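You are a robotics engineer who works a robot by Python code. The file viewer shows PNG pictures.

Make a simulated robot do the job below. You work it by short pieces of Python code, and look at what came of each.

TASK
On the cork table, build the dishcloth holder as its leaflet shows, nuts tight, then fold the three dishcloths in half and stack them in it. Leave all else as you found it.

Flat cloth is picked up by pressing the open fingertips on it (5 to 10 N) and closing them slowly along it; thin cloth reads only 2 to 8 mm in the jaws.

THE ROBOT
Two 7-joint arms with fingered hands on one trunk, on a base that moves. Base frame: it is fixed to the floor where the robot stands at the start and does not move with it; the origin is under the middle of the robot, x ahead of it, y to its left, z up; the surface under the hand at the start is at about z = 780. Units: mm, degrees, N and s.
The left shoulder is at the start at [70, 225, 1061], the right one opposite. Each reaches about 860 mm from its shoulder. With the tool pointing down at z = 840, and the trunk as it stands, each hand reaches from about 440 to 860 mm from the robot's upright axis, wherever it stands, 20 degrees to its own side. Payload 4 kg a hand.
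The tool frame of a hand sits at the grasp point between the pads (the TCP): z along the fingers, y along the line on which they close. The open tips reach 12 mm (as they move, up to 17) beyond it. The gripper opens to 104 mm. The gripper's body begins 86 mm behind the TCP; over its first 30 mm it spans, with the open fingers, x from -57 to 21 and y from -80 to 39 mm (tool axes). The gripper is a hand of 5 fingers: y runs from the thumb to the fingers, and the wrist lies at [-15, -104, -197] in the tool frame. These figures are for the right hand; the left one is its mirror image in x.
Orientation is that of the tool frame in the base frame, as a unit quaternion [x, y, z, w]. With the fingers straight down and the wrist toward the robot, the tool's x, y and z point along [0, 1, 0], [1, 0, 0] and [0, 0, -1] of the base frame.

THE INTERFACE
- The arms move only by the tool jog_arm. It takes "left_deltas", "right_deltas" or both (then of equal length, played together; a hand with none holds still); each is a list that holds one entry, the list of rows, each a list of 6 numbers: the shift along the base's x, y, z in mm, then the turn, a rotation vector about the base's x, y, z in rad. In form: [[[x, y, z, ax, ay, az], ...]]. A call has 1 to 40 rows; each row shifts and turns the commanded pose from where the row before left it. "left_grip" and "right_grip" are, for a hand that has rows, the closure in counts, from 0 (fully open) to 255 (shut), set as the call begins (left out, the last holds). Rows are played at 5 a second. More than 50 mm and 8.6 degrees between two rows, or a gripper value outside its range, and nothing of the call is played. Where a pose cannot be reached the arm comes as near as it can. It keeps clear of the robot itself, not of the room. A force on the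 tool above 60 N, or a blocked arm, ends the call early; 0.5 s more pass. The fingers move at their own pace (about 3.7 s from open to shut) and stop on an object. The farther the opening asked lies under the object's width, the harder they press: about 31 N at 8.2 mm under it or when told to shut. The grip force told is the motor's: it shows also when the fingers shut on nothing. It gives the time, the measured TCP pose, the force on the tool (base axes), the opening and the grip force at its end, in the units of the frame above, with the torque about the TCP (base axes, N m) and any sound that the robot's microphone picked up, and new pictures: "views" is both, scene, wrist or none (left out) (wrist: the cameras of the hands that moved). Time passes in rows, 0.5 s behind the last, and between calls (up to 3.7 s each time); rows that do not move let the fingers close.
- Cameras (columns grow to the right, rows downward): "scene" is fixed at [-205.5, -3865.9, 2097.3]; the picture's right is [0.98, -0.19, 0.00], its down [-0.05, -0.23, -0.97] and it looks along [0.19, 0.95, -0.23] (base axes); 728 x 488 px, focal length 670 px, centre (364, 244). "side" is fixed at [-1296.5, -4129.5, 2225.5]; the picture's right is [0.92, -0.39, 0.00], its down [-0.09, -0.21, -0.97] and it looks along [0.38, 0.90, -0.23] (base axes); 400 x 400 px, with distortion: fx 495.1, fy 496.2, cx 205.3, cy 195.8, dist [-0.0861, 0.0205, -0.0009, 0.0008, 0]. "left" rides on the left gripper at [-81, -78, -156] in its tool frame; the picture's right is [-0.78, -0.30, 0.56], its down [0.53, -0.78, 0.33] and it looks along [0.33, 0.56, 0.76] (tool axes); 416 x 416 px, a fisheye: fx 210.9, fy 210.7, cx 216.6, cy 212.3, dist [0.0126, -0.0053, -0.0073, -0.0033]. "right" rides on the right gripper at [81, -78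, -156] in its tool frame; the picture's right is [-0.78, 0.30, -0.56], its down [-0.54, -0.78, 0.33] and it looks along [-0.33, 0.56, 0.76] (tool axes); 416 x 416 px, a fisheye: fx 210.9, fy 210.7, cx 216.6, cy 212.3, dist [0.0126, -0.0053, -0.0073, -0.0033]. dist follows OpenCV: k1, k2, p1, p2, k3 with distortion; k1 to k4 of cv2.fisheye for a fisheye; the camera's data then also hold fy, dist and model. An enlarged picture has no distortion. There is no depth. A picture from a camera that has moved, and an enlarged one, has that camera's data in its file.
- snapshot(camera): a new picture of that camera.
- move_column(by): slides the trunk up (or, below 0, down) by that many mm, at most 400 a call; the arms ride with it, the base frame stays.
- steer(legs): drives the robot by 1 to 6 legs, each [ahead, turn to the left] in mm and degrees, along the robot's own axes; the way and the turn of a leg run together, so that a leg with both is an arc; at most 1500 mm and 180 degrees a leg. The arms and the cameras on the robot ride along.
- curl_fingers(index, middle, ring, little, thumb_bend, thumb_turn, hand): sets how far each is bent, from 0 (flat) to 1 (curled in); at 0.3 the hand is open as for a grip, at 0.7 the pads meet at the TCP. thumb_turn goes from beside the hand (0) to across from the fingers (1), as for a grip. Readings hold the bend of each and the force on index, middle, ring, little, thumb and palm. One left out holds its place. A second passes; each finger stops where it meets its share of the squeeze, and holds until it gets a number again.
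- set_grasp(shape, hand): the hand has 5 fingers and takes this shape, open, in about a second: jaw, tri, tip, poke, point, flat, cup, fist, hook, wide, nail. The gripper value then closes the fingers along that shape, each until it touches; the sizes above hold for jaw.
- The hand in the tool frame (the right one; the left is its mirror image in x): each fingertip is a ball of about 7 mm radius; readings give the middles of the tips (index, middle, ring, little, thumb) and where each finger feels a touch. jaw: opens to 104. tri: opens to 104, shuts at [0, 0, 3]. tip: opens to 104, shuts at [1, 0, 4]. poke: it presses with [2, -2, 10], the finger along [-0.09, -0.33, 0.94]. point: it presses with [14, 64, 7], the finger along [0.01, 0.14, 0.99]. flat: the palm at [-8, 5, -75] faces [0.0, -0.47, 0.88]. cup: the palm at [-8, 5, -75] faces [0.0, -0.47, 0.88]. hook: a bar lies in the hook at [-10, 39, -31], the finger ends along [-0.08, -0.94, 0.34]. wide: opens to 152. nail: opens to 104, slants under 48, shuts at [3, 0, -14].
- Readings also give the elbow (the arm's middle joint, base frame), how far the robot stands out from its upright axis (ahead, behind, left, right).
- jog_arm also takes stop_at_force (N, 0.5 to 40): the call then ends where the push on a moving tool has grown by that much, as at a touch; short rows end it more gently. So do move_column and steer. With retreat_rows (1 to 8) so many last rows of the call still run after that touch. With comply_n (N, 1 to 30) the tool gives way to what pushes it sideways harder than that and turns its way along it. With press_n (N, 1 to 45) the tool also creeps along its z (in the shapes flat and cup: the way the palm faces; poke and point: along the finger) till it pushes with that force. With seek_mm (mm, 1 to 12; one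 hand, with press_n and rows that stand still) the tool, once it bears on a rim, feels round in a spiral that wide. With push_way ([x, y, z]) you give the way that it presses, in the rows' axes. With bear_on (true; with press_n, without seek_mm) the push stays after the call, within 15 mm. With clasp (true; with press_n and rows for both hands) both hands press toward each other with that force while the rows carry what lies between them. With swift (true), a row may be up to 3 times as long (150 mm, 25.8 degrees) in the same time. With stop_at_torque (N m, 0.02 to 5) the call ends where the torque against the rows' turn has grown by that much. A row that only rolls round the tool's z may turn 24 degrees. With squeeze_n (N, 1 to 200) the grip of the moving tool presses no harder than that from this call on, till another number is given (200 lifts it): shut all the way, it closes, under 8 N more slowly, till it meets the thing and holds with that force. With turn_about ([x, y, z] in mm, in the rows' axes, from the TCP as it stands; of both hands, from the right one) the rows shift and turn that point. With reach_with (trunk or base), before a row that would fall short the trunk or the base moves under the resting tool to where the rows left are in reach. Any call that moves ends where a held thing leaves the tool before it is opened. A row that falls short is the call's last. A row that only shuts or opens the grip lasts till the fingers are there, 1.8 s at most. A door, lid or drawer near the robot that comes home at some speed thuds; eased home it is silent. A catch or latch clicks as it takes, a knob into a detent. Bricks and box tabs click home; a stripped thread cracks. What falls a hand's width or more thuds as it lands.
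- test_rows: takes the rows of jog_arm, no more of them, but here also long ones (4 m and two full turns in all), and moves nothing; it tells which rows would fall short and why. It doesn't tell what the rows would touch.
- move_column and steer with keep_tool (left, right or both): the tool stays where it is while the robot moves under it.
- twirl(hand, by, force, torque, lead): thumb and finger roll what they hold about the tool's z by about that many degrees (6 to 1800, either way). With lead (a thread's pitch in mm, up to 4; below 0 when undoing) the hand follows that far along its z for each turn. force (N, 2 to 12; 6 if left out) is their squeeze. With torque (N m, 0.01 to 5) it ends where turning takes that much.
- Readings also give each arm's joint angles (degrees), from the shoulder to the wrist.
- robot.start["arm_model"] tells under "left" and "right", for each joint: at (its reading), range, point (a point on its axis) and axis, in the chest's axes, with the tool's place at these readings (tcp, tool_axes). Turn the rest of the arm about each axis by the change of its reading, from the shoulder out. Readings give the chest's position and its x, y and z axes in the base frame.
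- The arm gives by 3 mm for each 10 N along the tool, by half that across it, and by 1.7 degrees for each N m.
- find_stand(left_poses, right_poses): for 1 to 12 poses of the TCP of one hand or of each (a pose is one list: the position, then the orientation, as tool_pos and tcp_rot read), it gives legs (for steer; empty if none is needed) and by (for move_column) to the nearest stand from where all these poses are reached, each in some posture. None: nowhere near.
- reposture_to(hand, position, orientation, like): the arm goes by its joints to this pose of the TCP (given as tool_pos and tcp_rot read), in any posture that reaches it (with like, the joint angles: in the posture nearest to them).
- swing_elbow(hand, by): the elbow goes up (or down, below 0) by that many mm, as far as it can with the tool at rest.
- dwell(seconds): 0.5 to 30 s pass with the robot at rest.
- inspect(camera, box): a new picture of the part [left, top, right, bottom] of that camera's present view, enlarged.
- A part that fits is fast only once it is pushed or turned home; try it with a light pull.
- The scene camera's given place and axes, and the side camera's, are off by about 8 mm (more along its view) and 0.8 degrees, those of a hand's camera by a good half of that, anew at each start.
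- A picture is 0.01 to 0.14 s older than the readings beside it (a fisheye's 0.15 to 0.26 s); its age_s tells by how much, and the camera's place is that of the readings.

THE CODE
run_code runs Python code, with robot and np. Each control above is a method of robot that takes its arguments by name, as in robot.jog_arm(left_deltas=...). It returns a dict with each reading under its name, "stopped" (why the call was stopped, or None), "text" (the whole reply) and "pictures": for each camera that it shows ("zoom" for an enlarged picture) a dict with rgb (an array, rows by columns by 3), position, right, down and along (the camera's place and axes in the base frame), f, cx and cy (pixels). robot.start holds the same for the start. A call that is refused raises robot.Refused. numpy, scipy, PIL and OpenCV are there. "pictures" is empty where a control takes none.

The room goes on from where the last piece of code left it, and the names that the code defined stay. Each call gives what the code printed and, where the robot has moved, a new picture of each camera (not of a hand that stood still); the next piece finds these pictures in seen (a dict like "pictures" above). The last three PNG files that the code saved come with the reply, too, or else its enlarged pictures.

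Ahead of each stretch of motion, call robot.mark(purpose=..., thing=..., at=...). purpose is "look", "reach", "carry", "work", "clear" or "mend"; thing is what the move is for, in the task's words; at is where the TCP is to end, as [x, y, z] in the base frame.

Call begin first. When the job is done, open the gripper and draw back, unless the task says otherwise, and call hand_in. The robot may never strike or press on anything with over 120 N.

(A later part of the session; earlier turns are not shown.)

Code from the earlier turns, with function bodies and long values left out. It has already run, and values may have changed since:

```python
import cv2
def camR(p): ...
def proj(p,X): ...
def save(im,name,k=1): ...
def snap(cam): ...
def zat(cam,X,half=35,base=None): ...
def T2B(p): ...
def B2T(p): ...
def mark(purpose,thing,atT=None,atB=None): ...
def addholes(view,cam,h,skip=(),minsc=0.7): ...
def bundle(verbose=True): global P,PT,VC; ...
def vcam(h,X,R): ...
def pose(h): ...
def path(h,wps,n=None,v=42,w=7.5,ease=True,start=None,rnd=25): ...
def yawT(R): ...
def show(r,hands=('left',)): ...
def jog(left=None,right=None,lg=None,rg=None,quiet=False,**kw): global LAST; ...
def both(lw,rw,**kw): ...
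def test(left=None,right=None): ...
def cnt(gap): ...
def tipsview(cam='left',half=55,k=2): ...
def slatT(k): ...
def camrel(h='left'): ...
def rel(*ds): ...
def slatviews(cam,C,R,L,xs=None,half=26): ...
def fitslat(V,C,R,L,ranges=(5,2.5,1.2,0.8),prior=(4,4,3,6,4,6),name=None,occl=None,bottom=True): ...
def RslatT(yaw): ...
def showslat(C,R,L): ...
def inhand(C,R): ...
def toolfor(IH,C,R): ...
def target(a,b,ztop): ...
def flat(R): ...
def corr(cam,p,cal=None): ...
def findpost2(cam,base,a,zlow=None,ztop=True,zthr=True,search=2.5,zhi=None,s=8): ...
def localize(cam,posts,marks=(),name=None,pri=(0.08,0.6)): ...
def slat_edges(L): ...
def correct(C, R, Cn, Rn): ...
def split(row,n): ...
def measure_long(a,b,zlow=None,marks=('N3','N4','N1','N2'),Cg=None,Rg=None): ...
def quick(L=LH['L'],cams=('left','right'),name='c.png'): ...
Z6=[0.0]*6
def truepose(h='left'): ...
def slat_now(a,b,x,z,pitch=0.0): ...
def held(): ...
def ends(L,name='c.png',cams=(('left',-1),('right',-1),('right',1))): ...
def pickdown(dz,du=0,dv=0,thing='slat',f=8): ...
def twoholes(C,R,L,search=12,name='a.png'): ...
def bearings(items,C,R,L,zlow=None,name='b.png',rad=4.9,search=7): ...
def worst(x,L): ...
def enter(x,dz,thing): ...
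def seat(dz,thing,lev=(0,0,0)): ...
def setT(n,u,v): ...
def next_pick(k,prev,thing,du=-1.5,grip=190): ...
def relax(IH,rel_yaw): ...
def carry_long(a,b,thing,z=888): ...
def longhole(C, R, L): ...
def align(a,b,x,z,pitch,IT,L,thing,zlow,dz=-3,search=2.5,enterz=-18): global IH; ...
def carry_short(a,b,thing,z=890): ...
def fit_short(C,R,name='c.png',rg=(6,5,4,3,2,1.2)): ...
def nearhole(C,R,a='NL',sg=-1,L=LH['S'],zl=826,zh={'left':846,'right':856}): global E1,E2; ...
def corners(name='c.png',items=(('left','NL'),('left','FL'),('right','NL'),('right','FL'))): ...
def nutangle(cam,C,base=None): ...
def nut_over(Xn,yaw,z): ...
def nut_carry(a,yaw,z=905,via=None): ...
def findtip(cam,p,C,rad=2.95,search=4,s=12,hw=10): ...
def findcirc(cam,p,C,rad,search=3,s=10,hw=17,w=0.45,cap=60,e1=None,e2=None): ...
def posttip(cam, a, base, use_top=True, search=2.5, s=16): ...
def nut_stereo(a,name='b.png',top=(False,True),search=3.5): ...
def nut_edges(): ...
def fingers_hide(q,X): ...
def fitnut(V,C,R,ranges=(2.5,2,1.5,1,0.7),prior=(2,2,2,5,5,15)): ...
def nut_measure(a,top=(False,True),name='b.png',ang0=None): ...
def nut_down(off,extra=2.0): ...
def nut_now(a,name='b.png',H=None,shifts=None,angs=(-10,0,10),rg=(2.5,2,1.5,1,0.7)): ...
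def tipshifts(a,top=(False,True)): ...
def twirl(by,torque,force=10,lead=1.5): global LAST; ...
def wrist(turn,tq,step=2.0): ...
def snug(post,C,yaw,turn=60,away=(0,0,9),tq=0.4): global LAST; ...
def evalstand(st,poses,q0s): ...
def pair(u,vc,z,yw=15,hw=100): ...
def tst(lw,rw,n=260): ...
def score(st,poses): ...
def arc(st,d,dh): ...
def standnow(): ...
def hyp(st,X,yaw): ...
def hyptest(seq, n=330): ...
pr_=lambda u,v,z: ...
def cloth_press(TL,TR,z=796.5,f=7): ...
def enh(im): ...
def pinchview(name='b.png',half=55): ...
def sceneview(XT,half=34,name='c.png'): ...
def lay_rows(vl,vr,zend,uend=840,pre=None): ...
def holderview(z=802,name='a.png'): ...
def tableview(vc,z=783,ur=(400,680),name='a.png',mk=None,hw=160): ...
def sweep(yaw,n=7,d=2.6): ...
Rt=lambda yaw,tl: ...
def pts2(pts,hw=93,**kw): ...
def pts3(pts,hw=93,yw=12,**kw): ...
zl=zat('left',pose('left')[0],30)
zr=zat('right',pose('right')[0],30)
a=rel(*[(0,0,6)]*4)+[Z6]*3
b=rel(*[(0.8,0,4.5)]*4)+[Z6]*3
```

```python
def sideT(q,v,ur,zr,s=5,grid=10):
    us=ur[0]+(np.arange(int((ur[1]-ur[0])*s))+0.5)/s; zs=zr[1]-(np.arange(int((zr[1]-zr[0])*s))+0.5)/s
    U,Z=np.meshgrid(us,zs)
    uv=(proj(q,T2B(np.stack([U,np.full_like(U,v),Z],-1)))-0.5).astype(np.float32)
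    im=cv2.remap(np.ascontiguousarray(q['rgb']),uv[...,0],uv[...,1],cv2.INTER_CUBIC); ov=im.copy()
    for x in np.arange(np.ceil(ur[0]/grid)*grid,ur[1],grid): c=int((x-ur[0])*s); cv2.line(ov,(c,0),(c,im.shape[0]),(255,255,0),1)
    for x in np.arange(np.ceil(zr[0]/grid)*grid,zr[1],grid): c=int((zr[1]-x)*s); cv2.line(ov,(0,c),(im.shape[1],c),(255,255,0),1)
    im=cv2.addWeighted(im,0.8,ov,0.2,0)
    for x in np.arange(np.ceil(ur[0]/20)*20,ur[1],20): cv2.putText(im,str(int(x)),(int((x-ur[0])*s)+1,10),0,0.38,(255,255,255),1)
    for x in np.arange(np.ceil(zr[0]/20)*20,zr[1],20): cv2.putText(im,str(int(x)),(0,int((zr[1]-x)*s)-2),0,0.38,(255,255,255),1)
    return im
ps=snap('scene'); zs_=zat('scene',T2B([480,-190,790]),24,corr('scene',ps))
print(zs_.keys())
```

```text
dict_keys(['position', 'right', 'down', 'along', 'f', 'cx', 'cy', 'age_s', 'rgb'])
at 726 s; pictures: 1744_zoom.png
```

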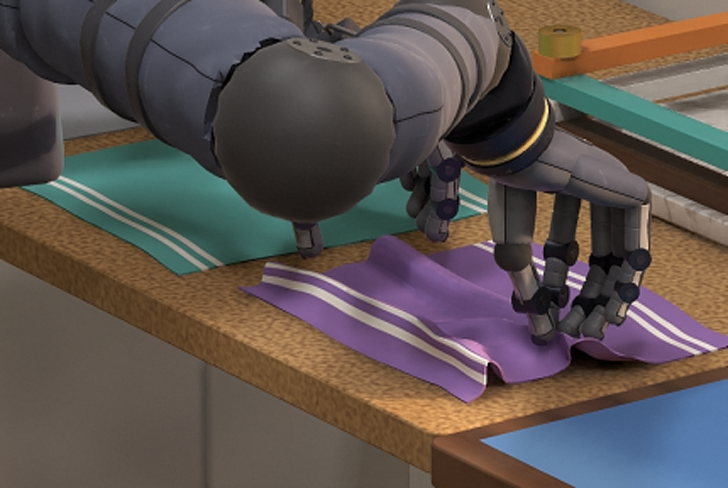

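```python
def zcorr(cam,base,z):
    qb=corr(cam,base); Rw=camR(base).T@camR(qb); q=dict(z); q['right'],q['down'],q['along']=camR(z)@Rw; q['position']=qb['position']; return q
def zc(cam,XT,half):
    b=snap(cam); z=zat(cam,T2B(XT),half,corr(cam,b)); return zcorr(cam,b,z)
qs=zc('scene',[480,-190,790],24); qr=zc('right',[480,-190,790],75); ql=zc('left',[470,-190,790],90)
ims=[sideT(q,-191,(370,600),(770,825),5) for q in (qs,qr)]
save(np.vstack(ims),'a.png')
save(np.hstack([cv2.resize(qr['rgb'],(700,700)),cv2.resize(ql['rgb'],(700,700))]),'b.png')
```

```text
at 726 s; pictures: a.png, b.png
```

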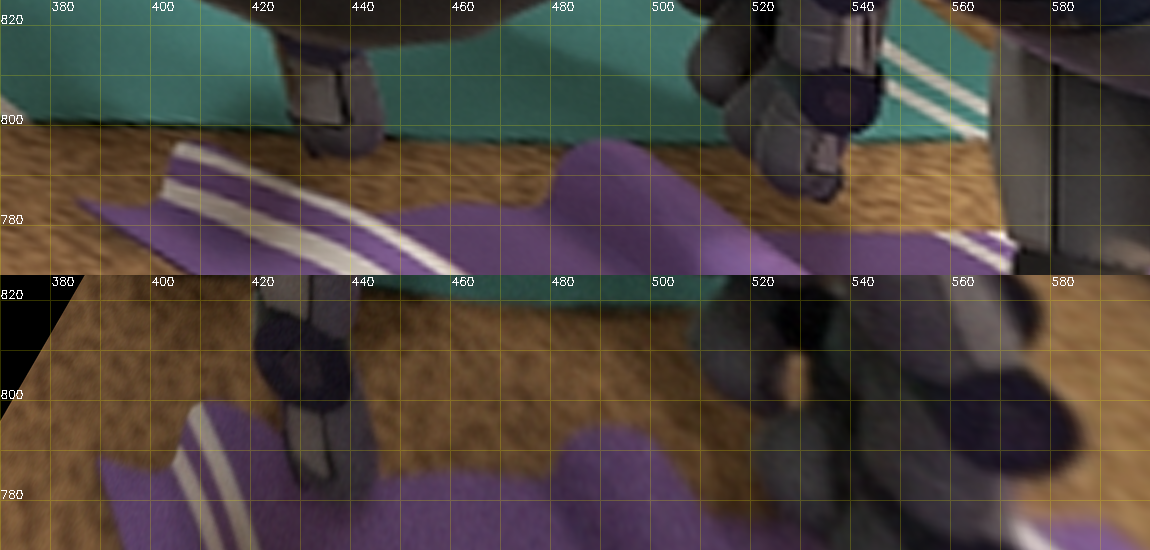

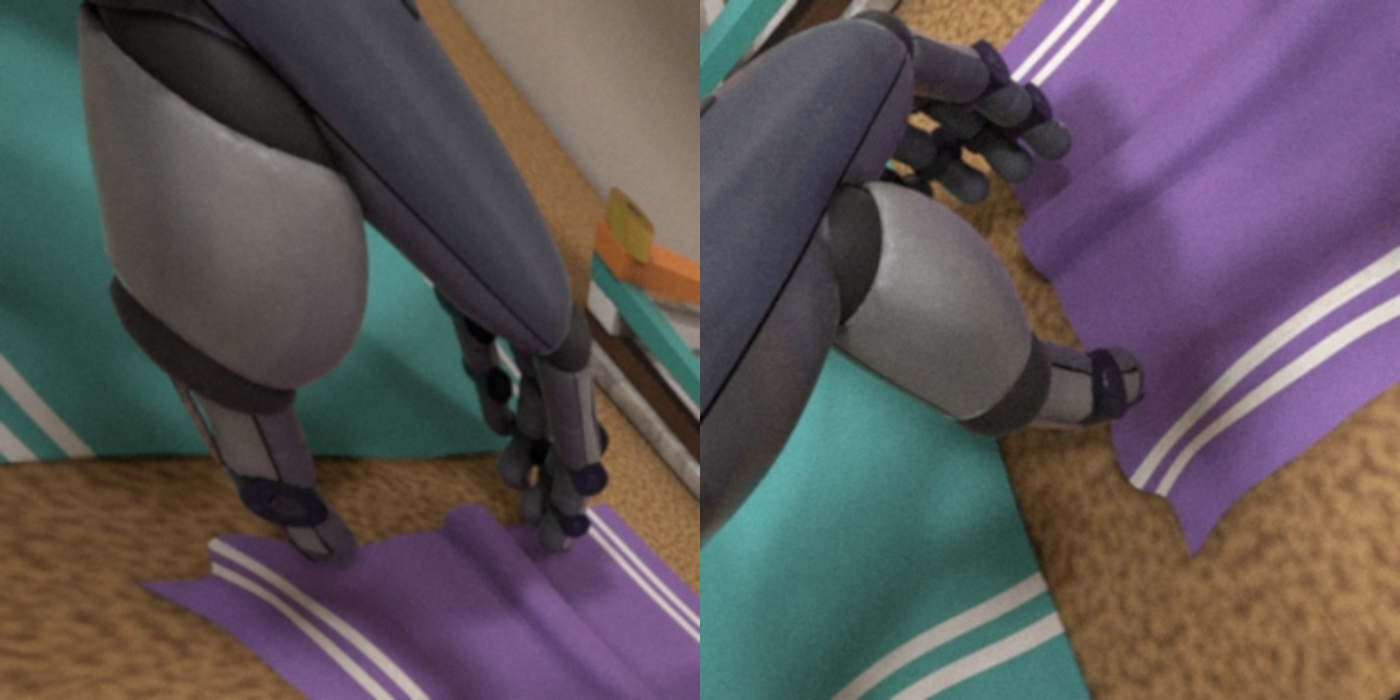

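```python
mark('mend','purple dishcloth',[477,-214,793])
a=path('left',[(T2B([477,-214,806]),Rt(-13,-1.2)),(T2B([477,-214,797]),None)],v=8,rnd=0)
r=jog(a)
if not r['stopped']:
    r=jog([Z6]*4,press_n=8.5,squeeze_n=22)
    r=jog([Z6]*7,lg=cnt(26),press_n=8.5,squeeze_n=22)
```

```text
t 726.9 stopped None []
left T [ 477.3 -213.9  797. ] yaw -12.86 zax [ 0.022  0.    -1.   ] F [-0.4  0.7  1.2] gap 65.5 gf 0.1 ff [0.1, 0.1, 0.0, 0.0, 0.0, 0.1]
   tips [[-5.2, 38.5, 3.6], [11.2, 40.2, 4.2], [27.6, 39.4, -0.1], [41.9, 41.3, -11.5], [-0.2, -39.7, 2.3]] q [95.0, -0.0, -108.0, 128.0, 55.0, -100.0, 133.0] elb [ 603.   13. 1083.] chestz 1062.4
t 728.1 stopped None []
left T [ 477.7 -214.2  792.7] yaw -12.86 zax [ 0.018  0.    -1.   ] F [-0.   0.4  6.2] gap 65.2 gf 0.1 ff [0.0, 0.0, 0.0, 0.0, 0.2, 0.1]
   tips [[-5.2, 38.5, 3.6], [10.7, 39.2, 3.7], [27.6, 39.4, -0.1], [41.9, 41.3, -11.5], [0.9, -40.4, 2.3]] q [94.0, -0.0, -108.0, 128.0, 54.0, -99.0, 133.0] elb [ 604.   14. 1080.] chestz 1062.4
t 730.8 stopped None []
left T [ 479.7 -214.7  792.8] yaw -12.86 zax [ 0.026 -0.002 -1.   ] F [ 4.1 -2.1  8.8] gap 11.5 gf 0.4 ff [0.0, 0.0, 0.0, 0.1, 0.1, 0.1]
   tips [[-6.0, 6.0, 3.2], [10.3, 10.6, 4.2], [27.9, 2.3, -0.5], [43.3, 5.0, -11.8], [-0.7, -18.2, 1.9]] q [94.0, -0.0, -108.0, 128.0, 54.0, -100.0, 133.0] elb [ 604.   14. 1080.] chestz 1062.4
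at 731 s; pictures: scene, left, side
```

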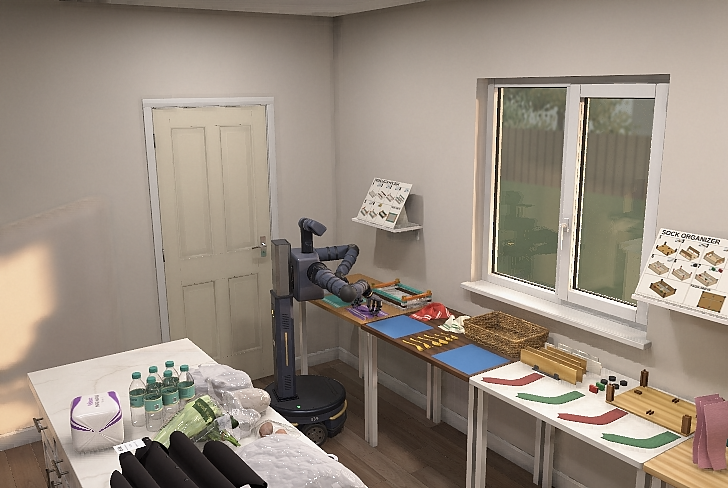

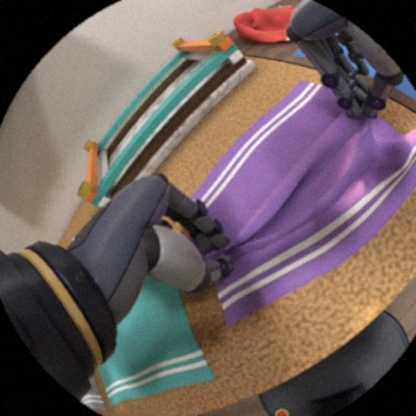

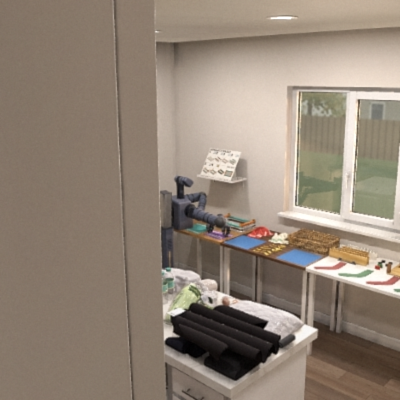

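```python
tableview(-303,783,(350,620),'a.png')
qs=zc('scene',[480,-190,790],24); qr=zc('right',[480,-190,790],75)
save(np.vstack([sideT(q,-191,(370,600),(770,825),5) for q in (qs,qr)]),'b.png')
save(np.hstack([cv2.resize(qr['rgb'],(600,600)),cv2.resize(qs['rgb'],(895,600))]),'c.png')
```

```text
at 731 s; pictures: a.png, b.png, c.png
```

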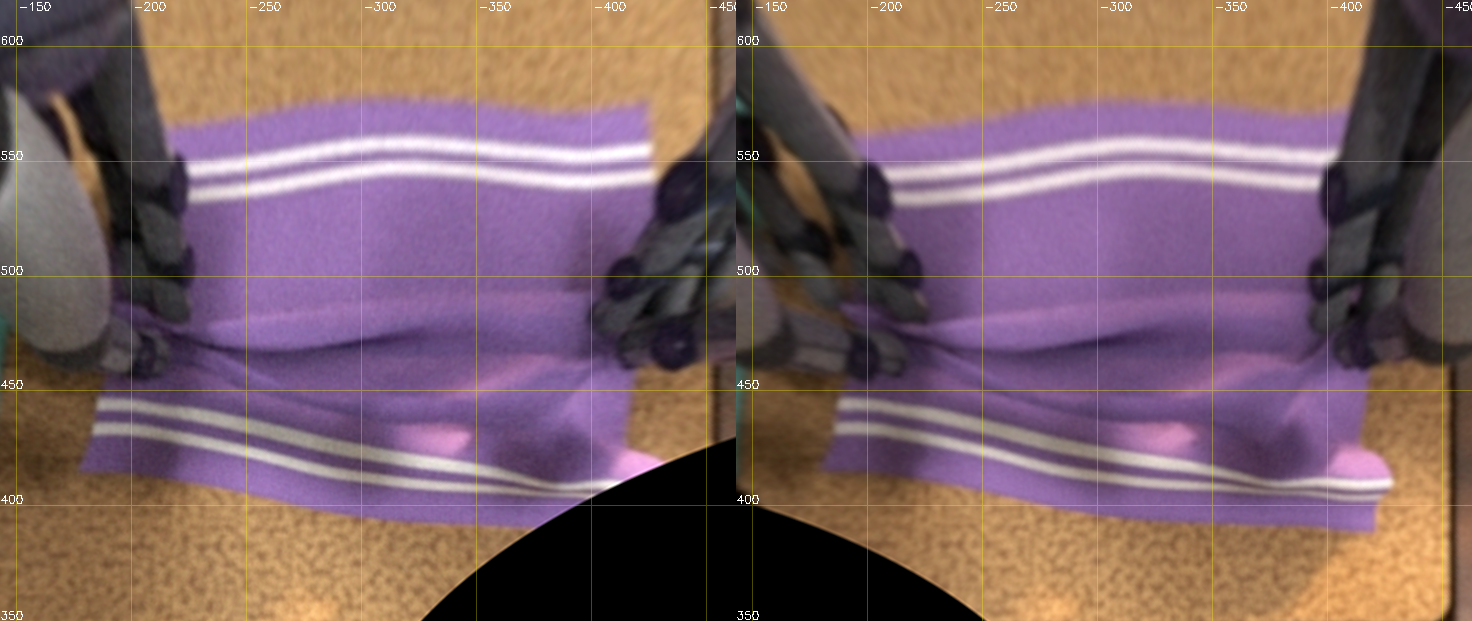

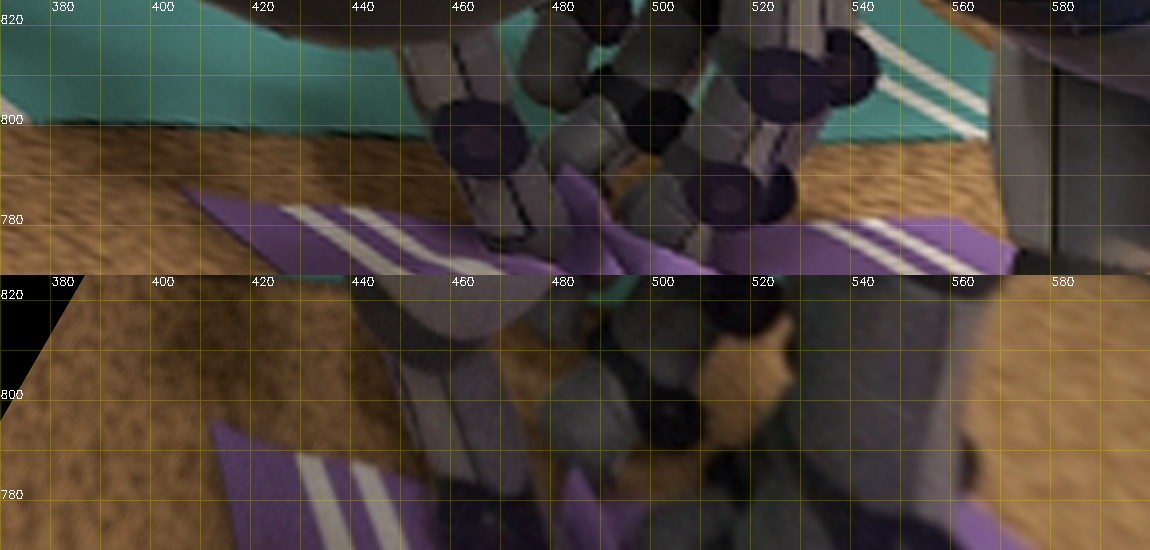

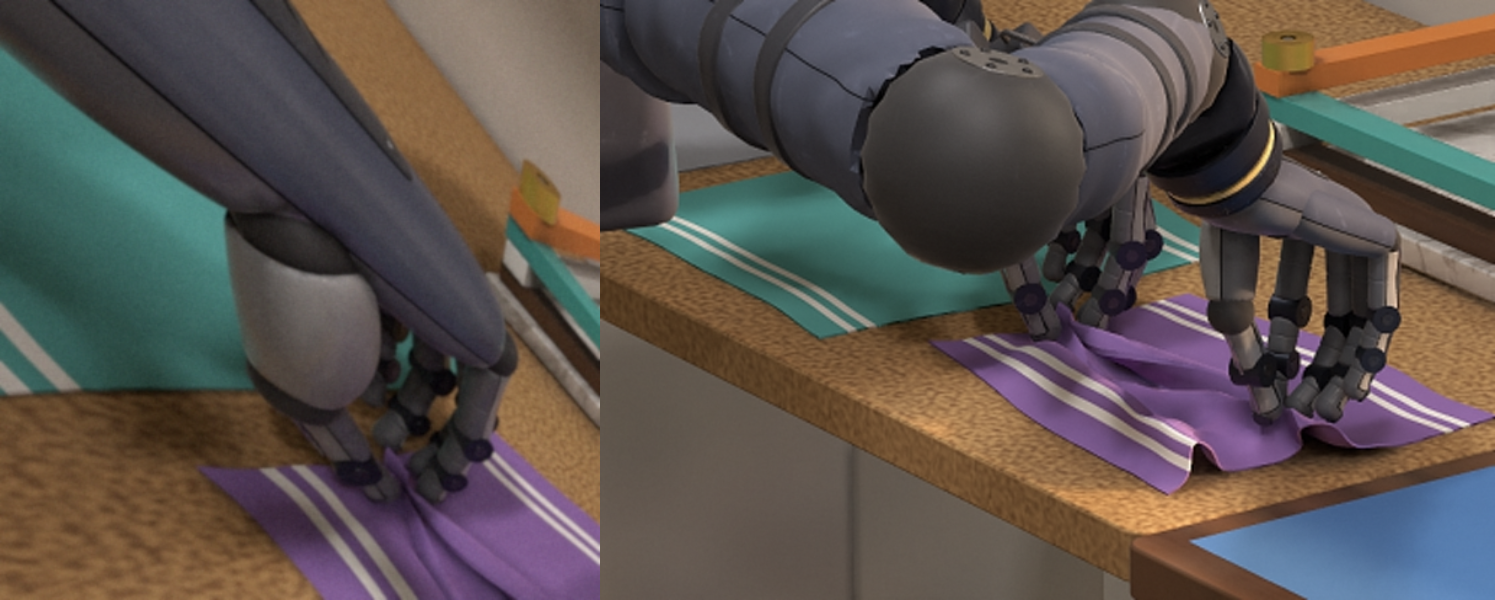

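```python
mark('mend','purple dishcloth',[488,-214,812])
a=rel((0,0,5),(0,0,7),(2,0,7),(4,0,3),(4,0,0))+[Z6]*2
r=jog(a,lg=cnt(50))
```

```text
t 732.3 stopped None []
left T [ 487.5 -213.4  811.2] yaw -12.87 zax [ 0.021  0.004 -1.   ] F [0.2 2.1 0.5] gap 49.6 gf 0.0 ff [0.0, 0.1, 0.0, 0.0, 0.1, 0.0]
   tips [[-6.1, 31.8, 4.0], [11.0, 32.8, 3.2], [26.9, 32.9, -0.6], [41.6, 35.1, -11.5], [0.0, -33.2, 2.4]] q [96.0, 2.0, -105.0, 128.0, 56.0, -100.0, 130.0] elb [ 606.   25. 1091.] chestz 1062.4
at 732 s; pictures: scene, left, side
```

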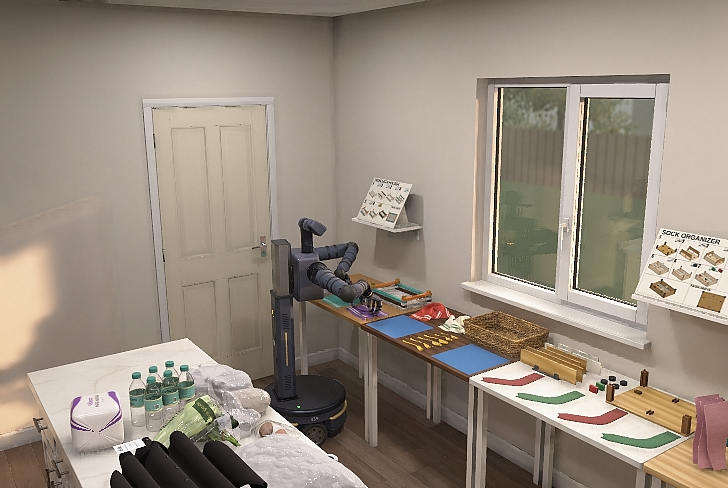

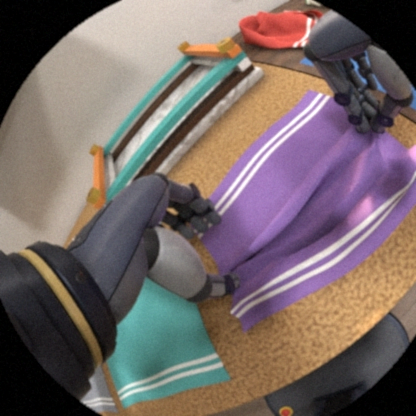

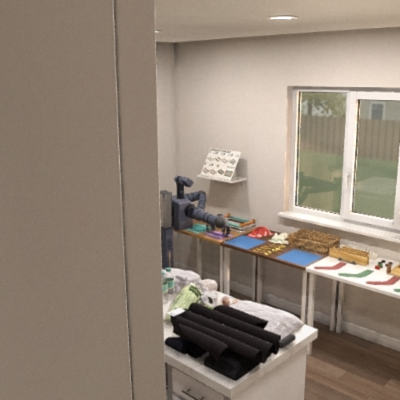

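```python
tableview(-303,783,(350,620),'a.png')
qs=zc('scene',[480,-190,790],24); qr=zc('right',[480,-190,790],75)
save(np.vstack([sideT(q,-191,(370,600),(770,825),5) for q in (qs,qr)]),'b.png')
save(np.hstack([cv2.resize(qr['rgb'],(600,600)),cv2.resize(qs['rgb'],(895,600))]),'c.png')
```

```text
at 732 s; pictures: a.png, b.png, c.png
```

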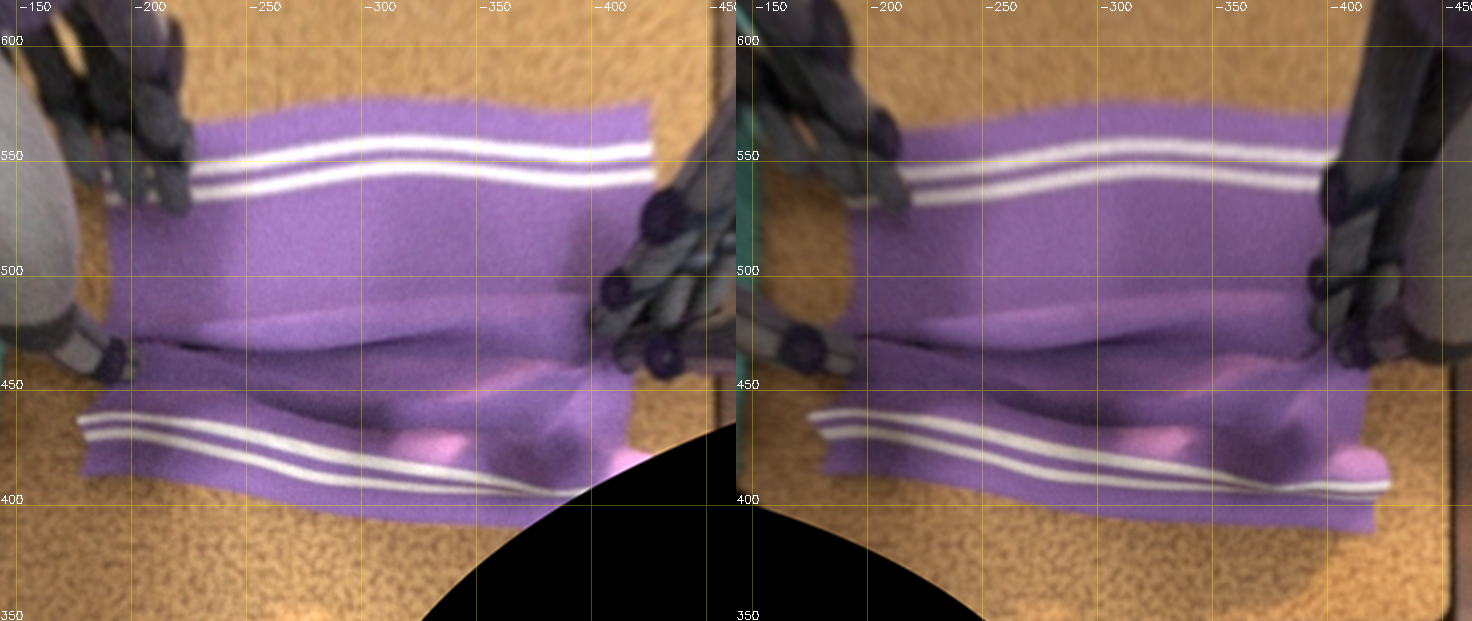

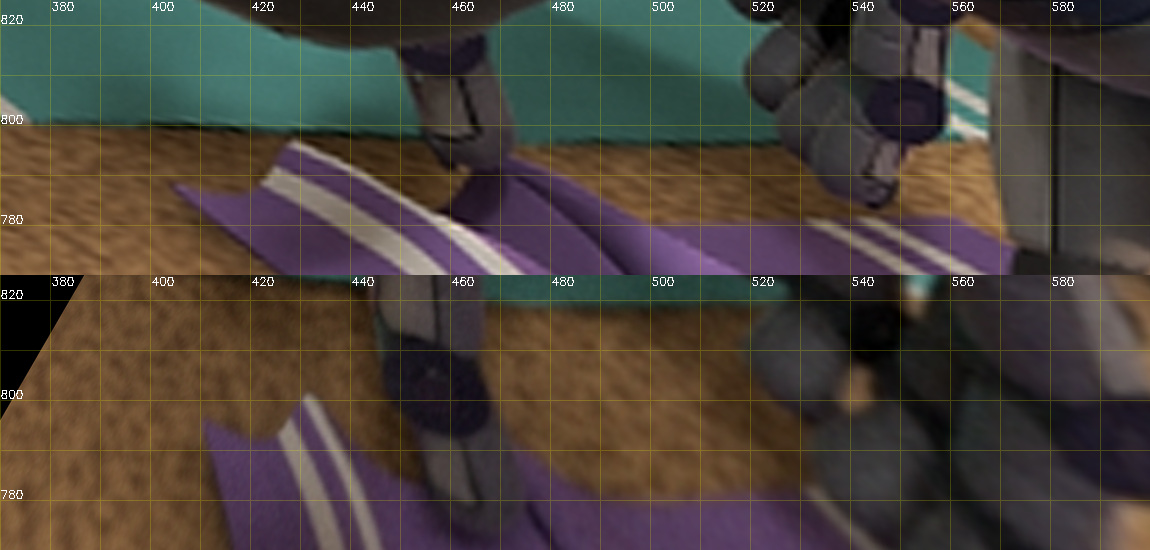

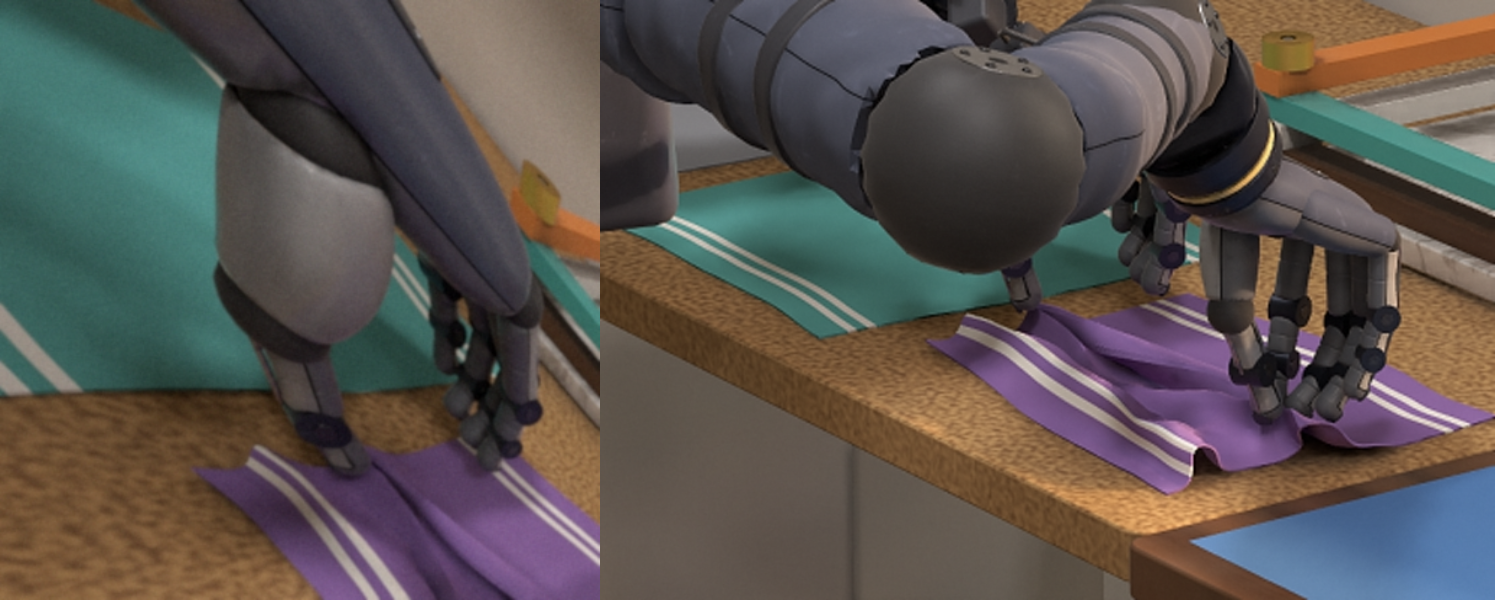

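```python
mark('mend','purple dishcloth',[476,-214,793])
a=path('left',[(T2B([477,-214,810]),None),(T2B([476,-214,797]),None)],v=6,rnd=0)
r=jog(a,lg=cnt(33))
if not r['stopped']:
    r=jog([Z6]*3,press_n=6)
    r=jog([Z6]*13,lg=cnt(100),press_n=6)
```

```text
t 733.8 stopped None []
left T [ 475.8 -214.2  796.6] yaw -13.03 zax [ 0.021  0.004 -1.   ] F [0.6 1.2 0.1] gap 34.7 gf 0.1 ff [0.0, 0.0, 0.0, 0.0, 0.0, 0.0]
   tips [[-4.9, 22.6, 4.3], [10.8, 24.5, 4.0], [27.0, 23.7, -0.1], [42.2, 26.4, -11.6], [0.1, -23.7, 2.9]] q [94.0, -0.0, -107.0, 128.0, 54.0, -100.0, 132.0] elb [ 603.   13. 1079.] chestz 1062.4
t 734.8 stopped None []
left T [ 475.6 -214.4  792.5] yaw -13.02 zax [ 0.018  0.    -1.   ] F [0.1 0.8 6.4] gap 34.7 gf 0.0 ff [0.0, 0.0, 0.0, 0.0, 0.0, 0.1]
   tips [[-4.9, 22.6, 4.3], [10.8, 24.5, 4.0], [27.0, 23.7, -0.1], [42.2, 26.4, -11.6], [0.1, -23.7, 2.9]] q [93.0, -0.0, -108.0, 128.0, 54.0, -100.0, 133.0] elb [ 603.   13. 1076.] chestz 1062.5
t 738.6 stopped None []
left T [ 475.5 -214.4  791.9] yaw -12.86 zax [ 0.016  0.004 -1.   ] F [-0.9 -0.1  7.2] gap 92.1 gf 0.3 ff [0.0, 0.0, 0.0, 0.0, 0.1, 0.1]
   tips [[-6.2, 51.3, 3.9], [11.6, 53.3, 4.3], [26.8, 46.6, 0.5], [43.1, 48.8, -15.2], [0.4, -55.8, 1.6]] q [93.0, -0.0, -108.0, 128.0, 54.0, -100.0, 132.0] elb [ 603.   13. 1075.] chestz 1062.4
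at 739 s; pictures: scene, left, side
```

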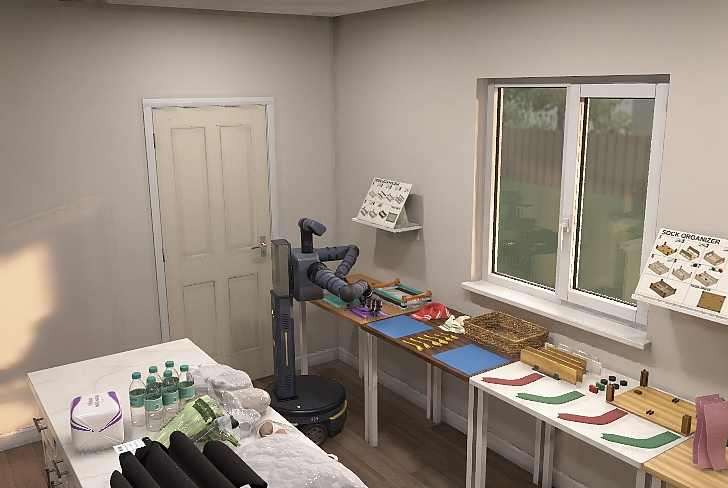

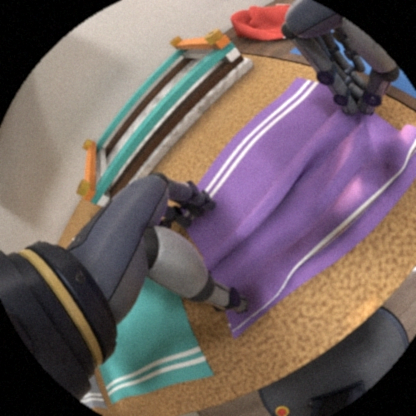

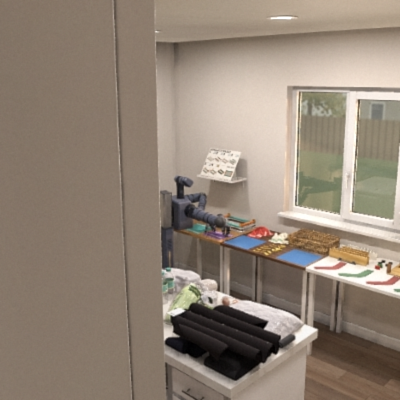

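```python
tableview(-303,783,(350,620),'a.png')
qs=zc('scene',[480,-190,790],24); qr=zc('right',[480,-190,790],75)
save(np.hstack([cv2.resize(qr['rgb'],(600,600)),cv2.resize(qs['rgb'],(895,600))]),'c.png')
```

```text
at 739 s; pictures: a.png, c.png
```

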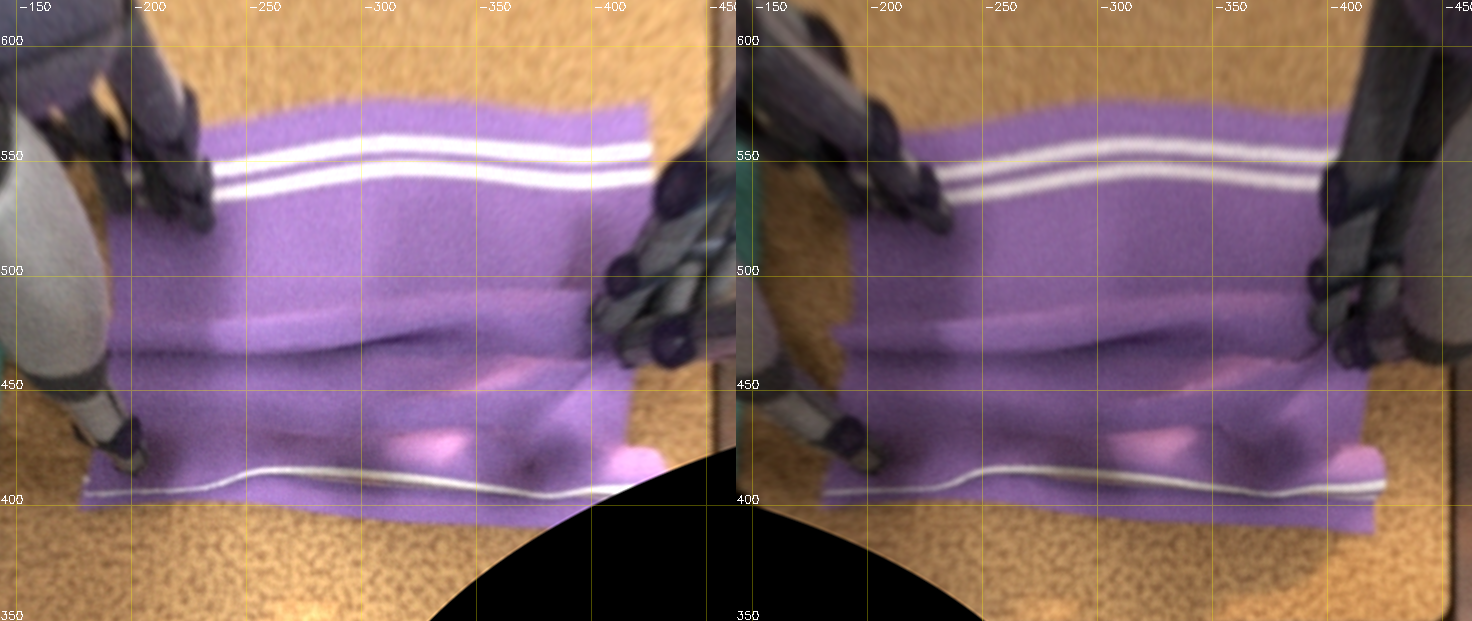

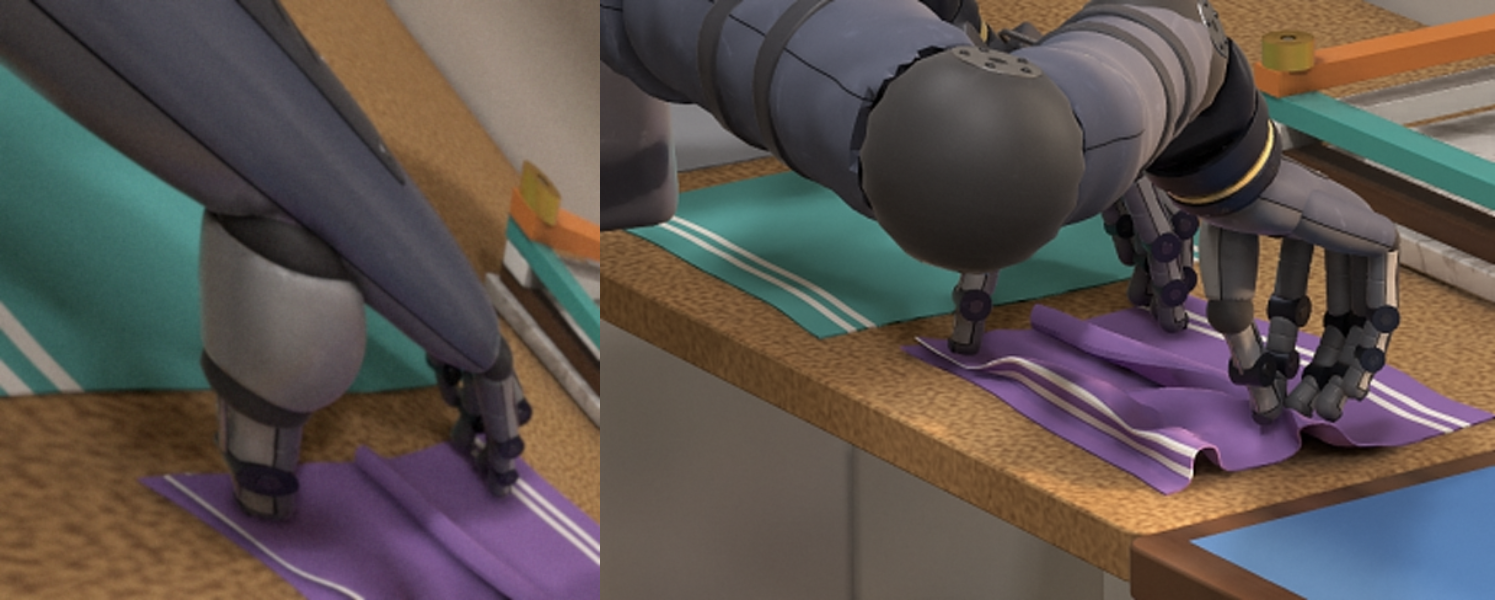

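```python
mark('mend','purple dishcloth',[537,-214,793])
r=jog(rel((0,0,7),(0,0,9),(0,0,8)))
a=path('left',[(T2B([500,-214,824]),Rt(-13,1)),(T2B([535,-214,818]),Rt(-13,3)),(T2B([537,-214,806]),None)],v=5,rnd=10); print(len(a))
r=jog(a,lg=cnt(16))
```

```text
t 739.7 stopped None []
left T [ 475.9 -214.4  813.7] yaw -13.03 zax [ 0.021  0.004 -1.   ] F [-0.3  0.4 -0.3] gap 95.2 gf 0.0 ff [0.1, 0.0, 0.1, 0.0, 0.1, 0.0]
   tips [[-6.2, 57.7, 3.4], [10.8, 56.9, 3.8], [26.6, 56.6, -0.2], [42.3, 53.3, -17.1], [0.2, -56.9, 1.9]] q [95.0, 0.0, -104.0, 129.0, 57.0, -102.0, 131.0] elb [ 603.   17. 1087.] chestz 1062.3
17
t 743.4 stopped None []
left T [ 536.8 -214.2  806.2] yaw -13.11 zax [-0.048 -0.002 -0.999] F [0.5 0.3 0.9] gap 16.2 gf 0.0 ff [0.0, 0.0, 0.0, 0.0, 0.0, 0.0]
   tips [[-6.6, 14.6, 3.7], [10.6, 15.1, 4.5], [27.6, 15.6, 0.9], [41.3, 17.3, -12.3], [1.0, -16.6, 3.4]] q [95.0, 10.0, -104.0, 124.0, 56.0, -91.0, 119.0] elb [ 617.   74. 1085.] chestz 1059.5
at 743 s; pictures: scene, left, side
```

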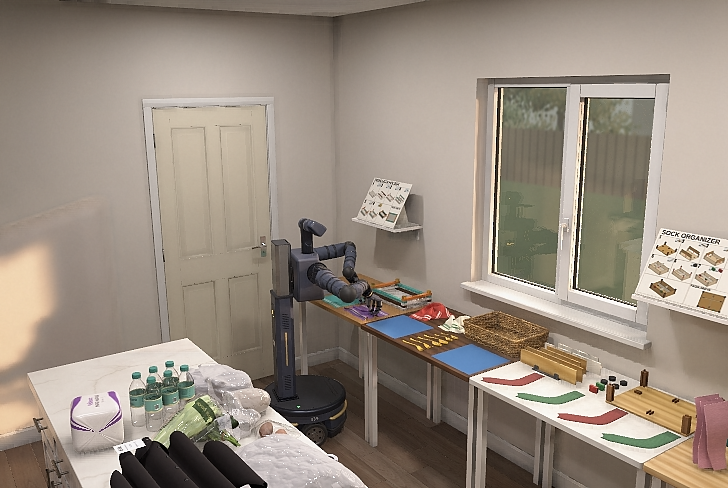

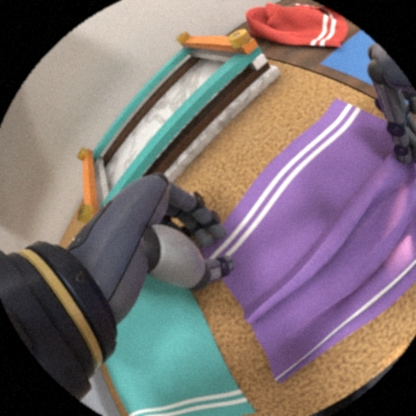

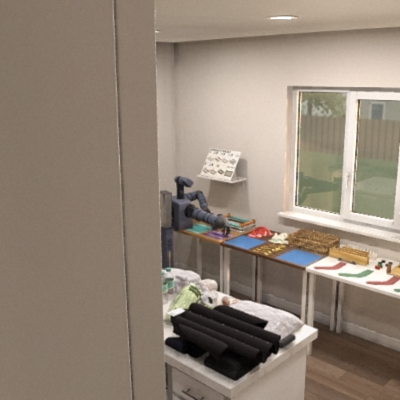

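```python
tableview(-303,783,(350,640),'a.png')
qs=zc('scene',[480,-230,790],24); qr=zc('right',[480,-190,790],75)
save(np.hstack([cv2.resize(qr['rgb'],(600,600)),cv2.resize(qs['rgb'],(895,600))]),'c.png')
```

```text
at 743 s; pictures: a.png, c.png
```

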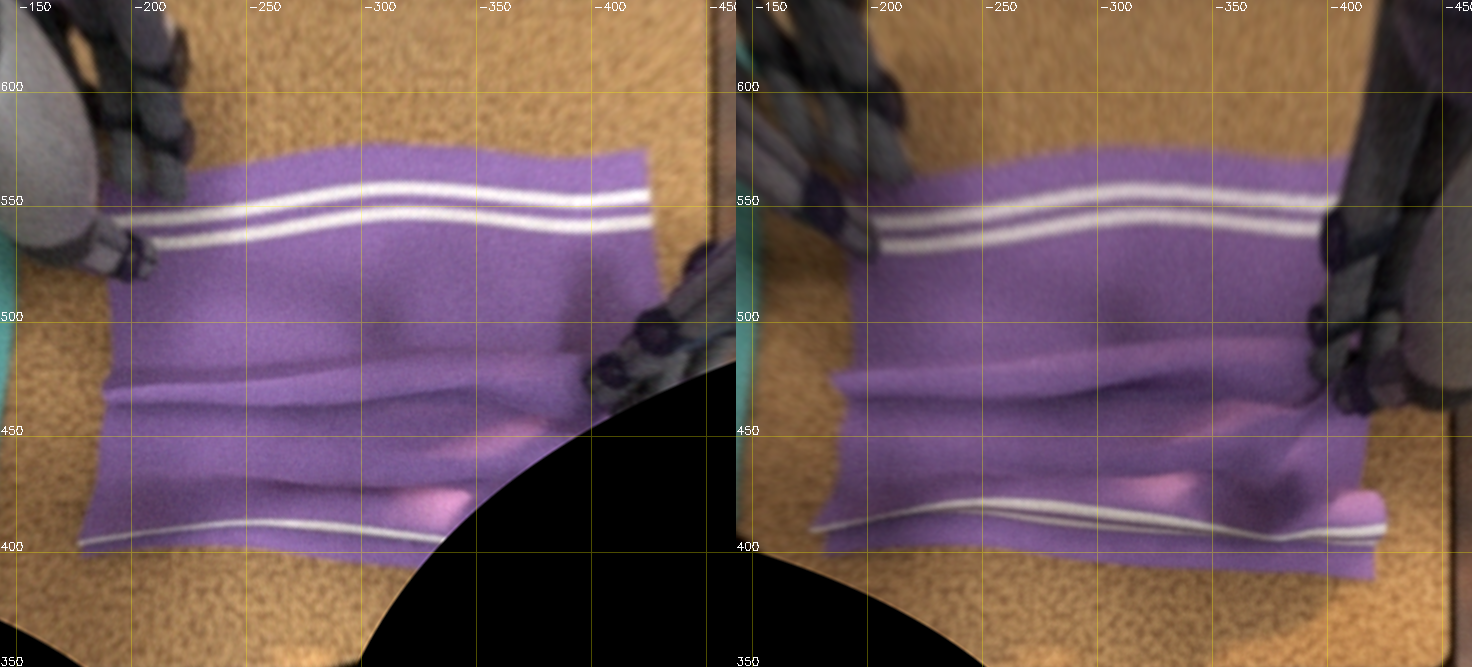

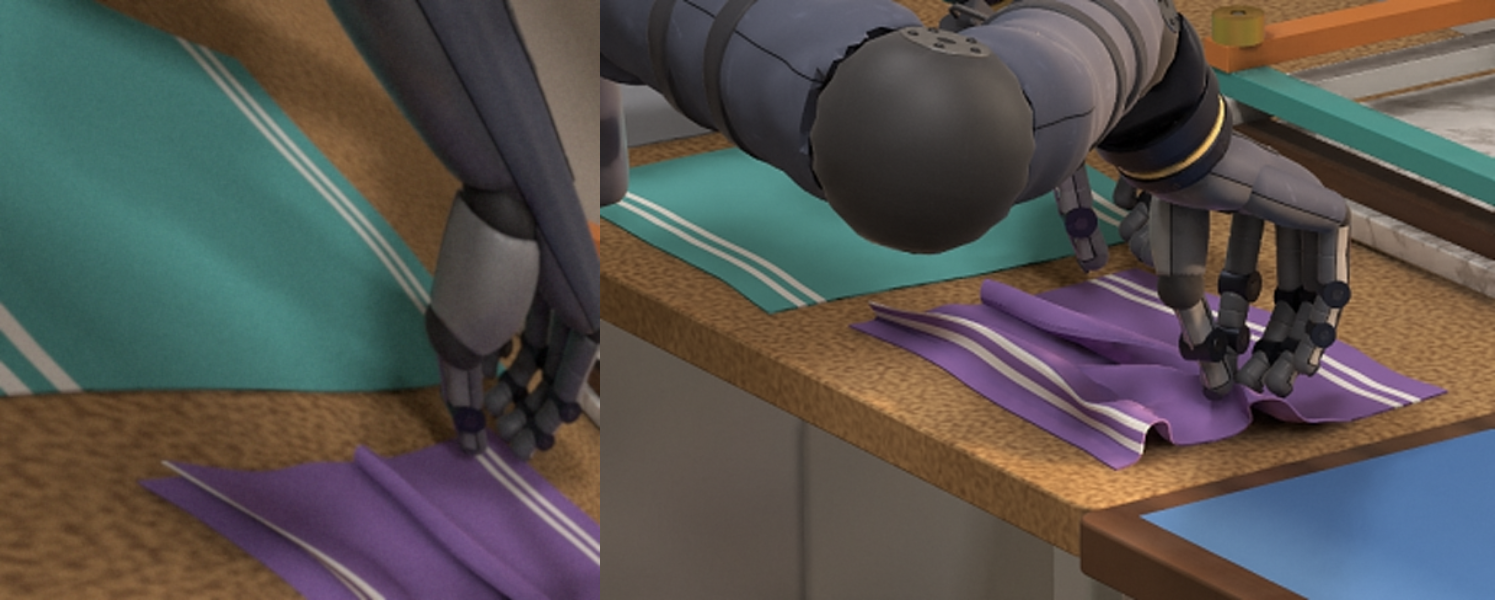

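```python
mark('mend','purple dishcloth',[587,-214,793])
r=jog(rel((0,0,-5),(0,0,-4)))
r=jog([Z6]*3+rel(*[(3.6,0,0)]*14),press_n=6)
```

```text
t 744.1 stopped None []
left T [ 536.9 -214.1  797.2] yaw -13.11 zax [-0.048 -0.002 -0.999] F [ 0.1  0.9 -0.4] gap 16.2 gf 0.1 ff [0.1, 0.0, 0.1, 0.0, 0.0, 0.1]
   tips [[-6.6, 14.6, 3.7], [10.6, 15.1, 4.5], [27.6, 15.6, 0.9], [41.3, 17.3, -12.3], [1.0, -16.6, 3.4]] q [94.0, 10.0, -105.0, 123.0, 54.0, -91.0, 119.0] elb [ 617.   73. 1079.] chestz 1059.5
t 748.0 stopped None []
left T [ 585.4 -214.3  793.8] yaw -13.2 zax [-0.047 -0.004 -0.999] F [-3.9  0.8  5.4] gap 18.5 gf 0.0 ff [0.0, 0.0, 0.0, 0.1, 0.0, 0.0]
   tips [[-5.6, 18.3, 3.9], [10.3, 16.9, 4.3], [27.6, 15.6, 0.9], [41.3, 17.3, -12.3], [1.0, -16.6, 3.4]] q [94.0, 15.0, -106.0, 118.0, 53.0, -85.0, 111.0] elb [ 621.   98. 1076.] chestz 1059.5
at 748 s; pictures: scene, left, side
```

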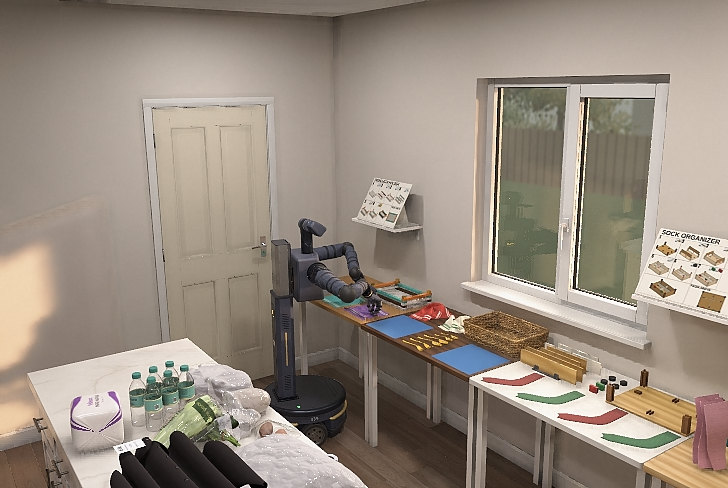

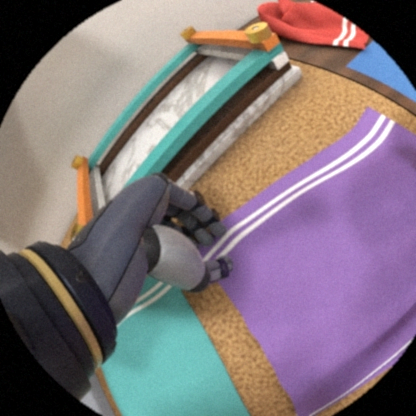

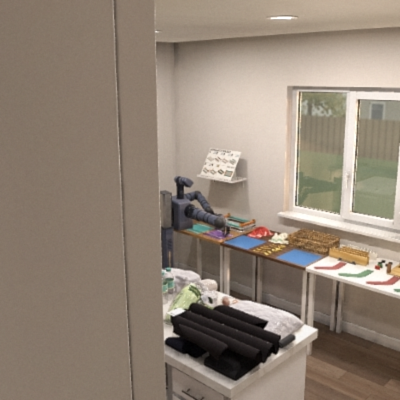

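```python
tableview(-303,783,(350,660),'a.png')
qs=zc('scene',[490,-260,790],26); qr=zc('right',[490,-190,790],85)
save(np.hstack([cv2.resize(qr['rgb'],(600,600)),cv2.resize(qs['rgb'],(895,600))]),'c.png')
```

```text
at 748 s; pictures: a.png, c.png
```

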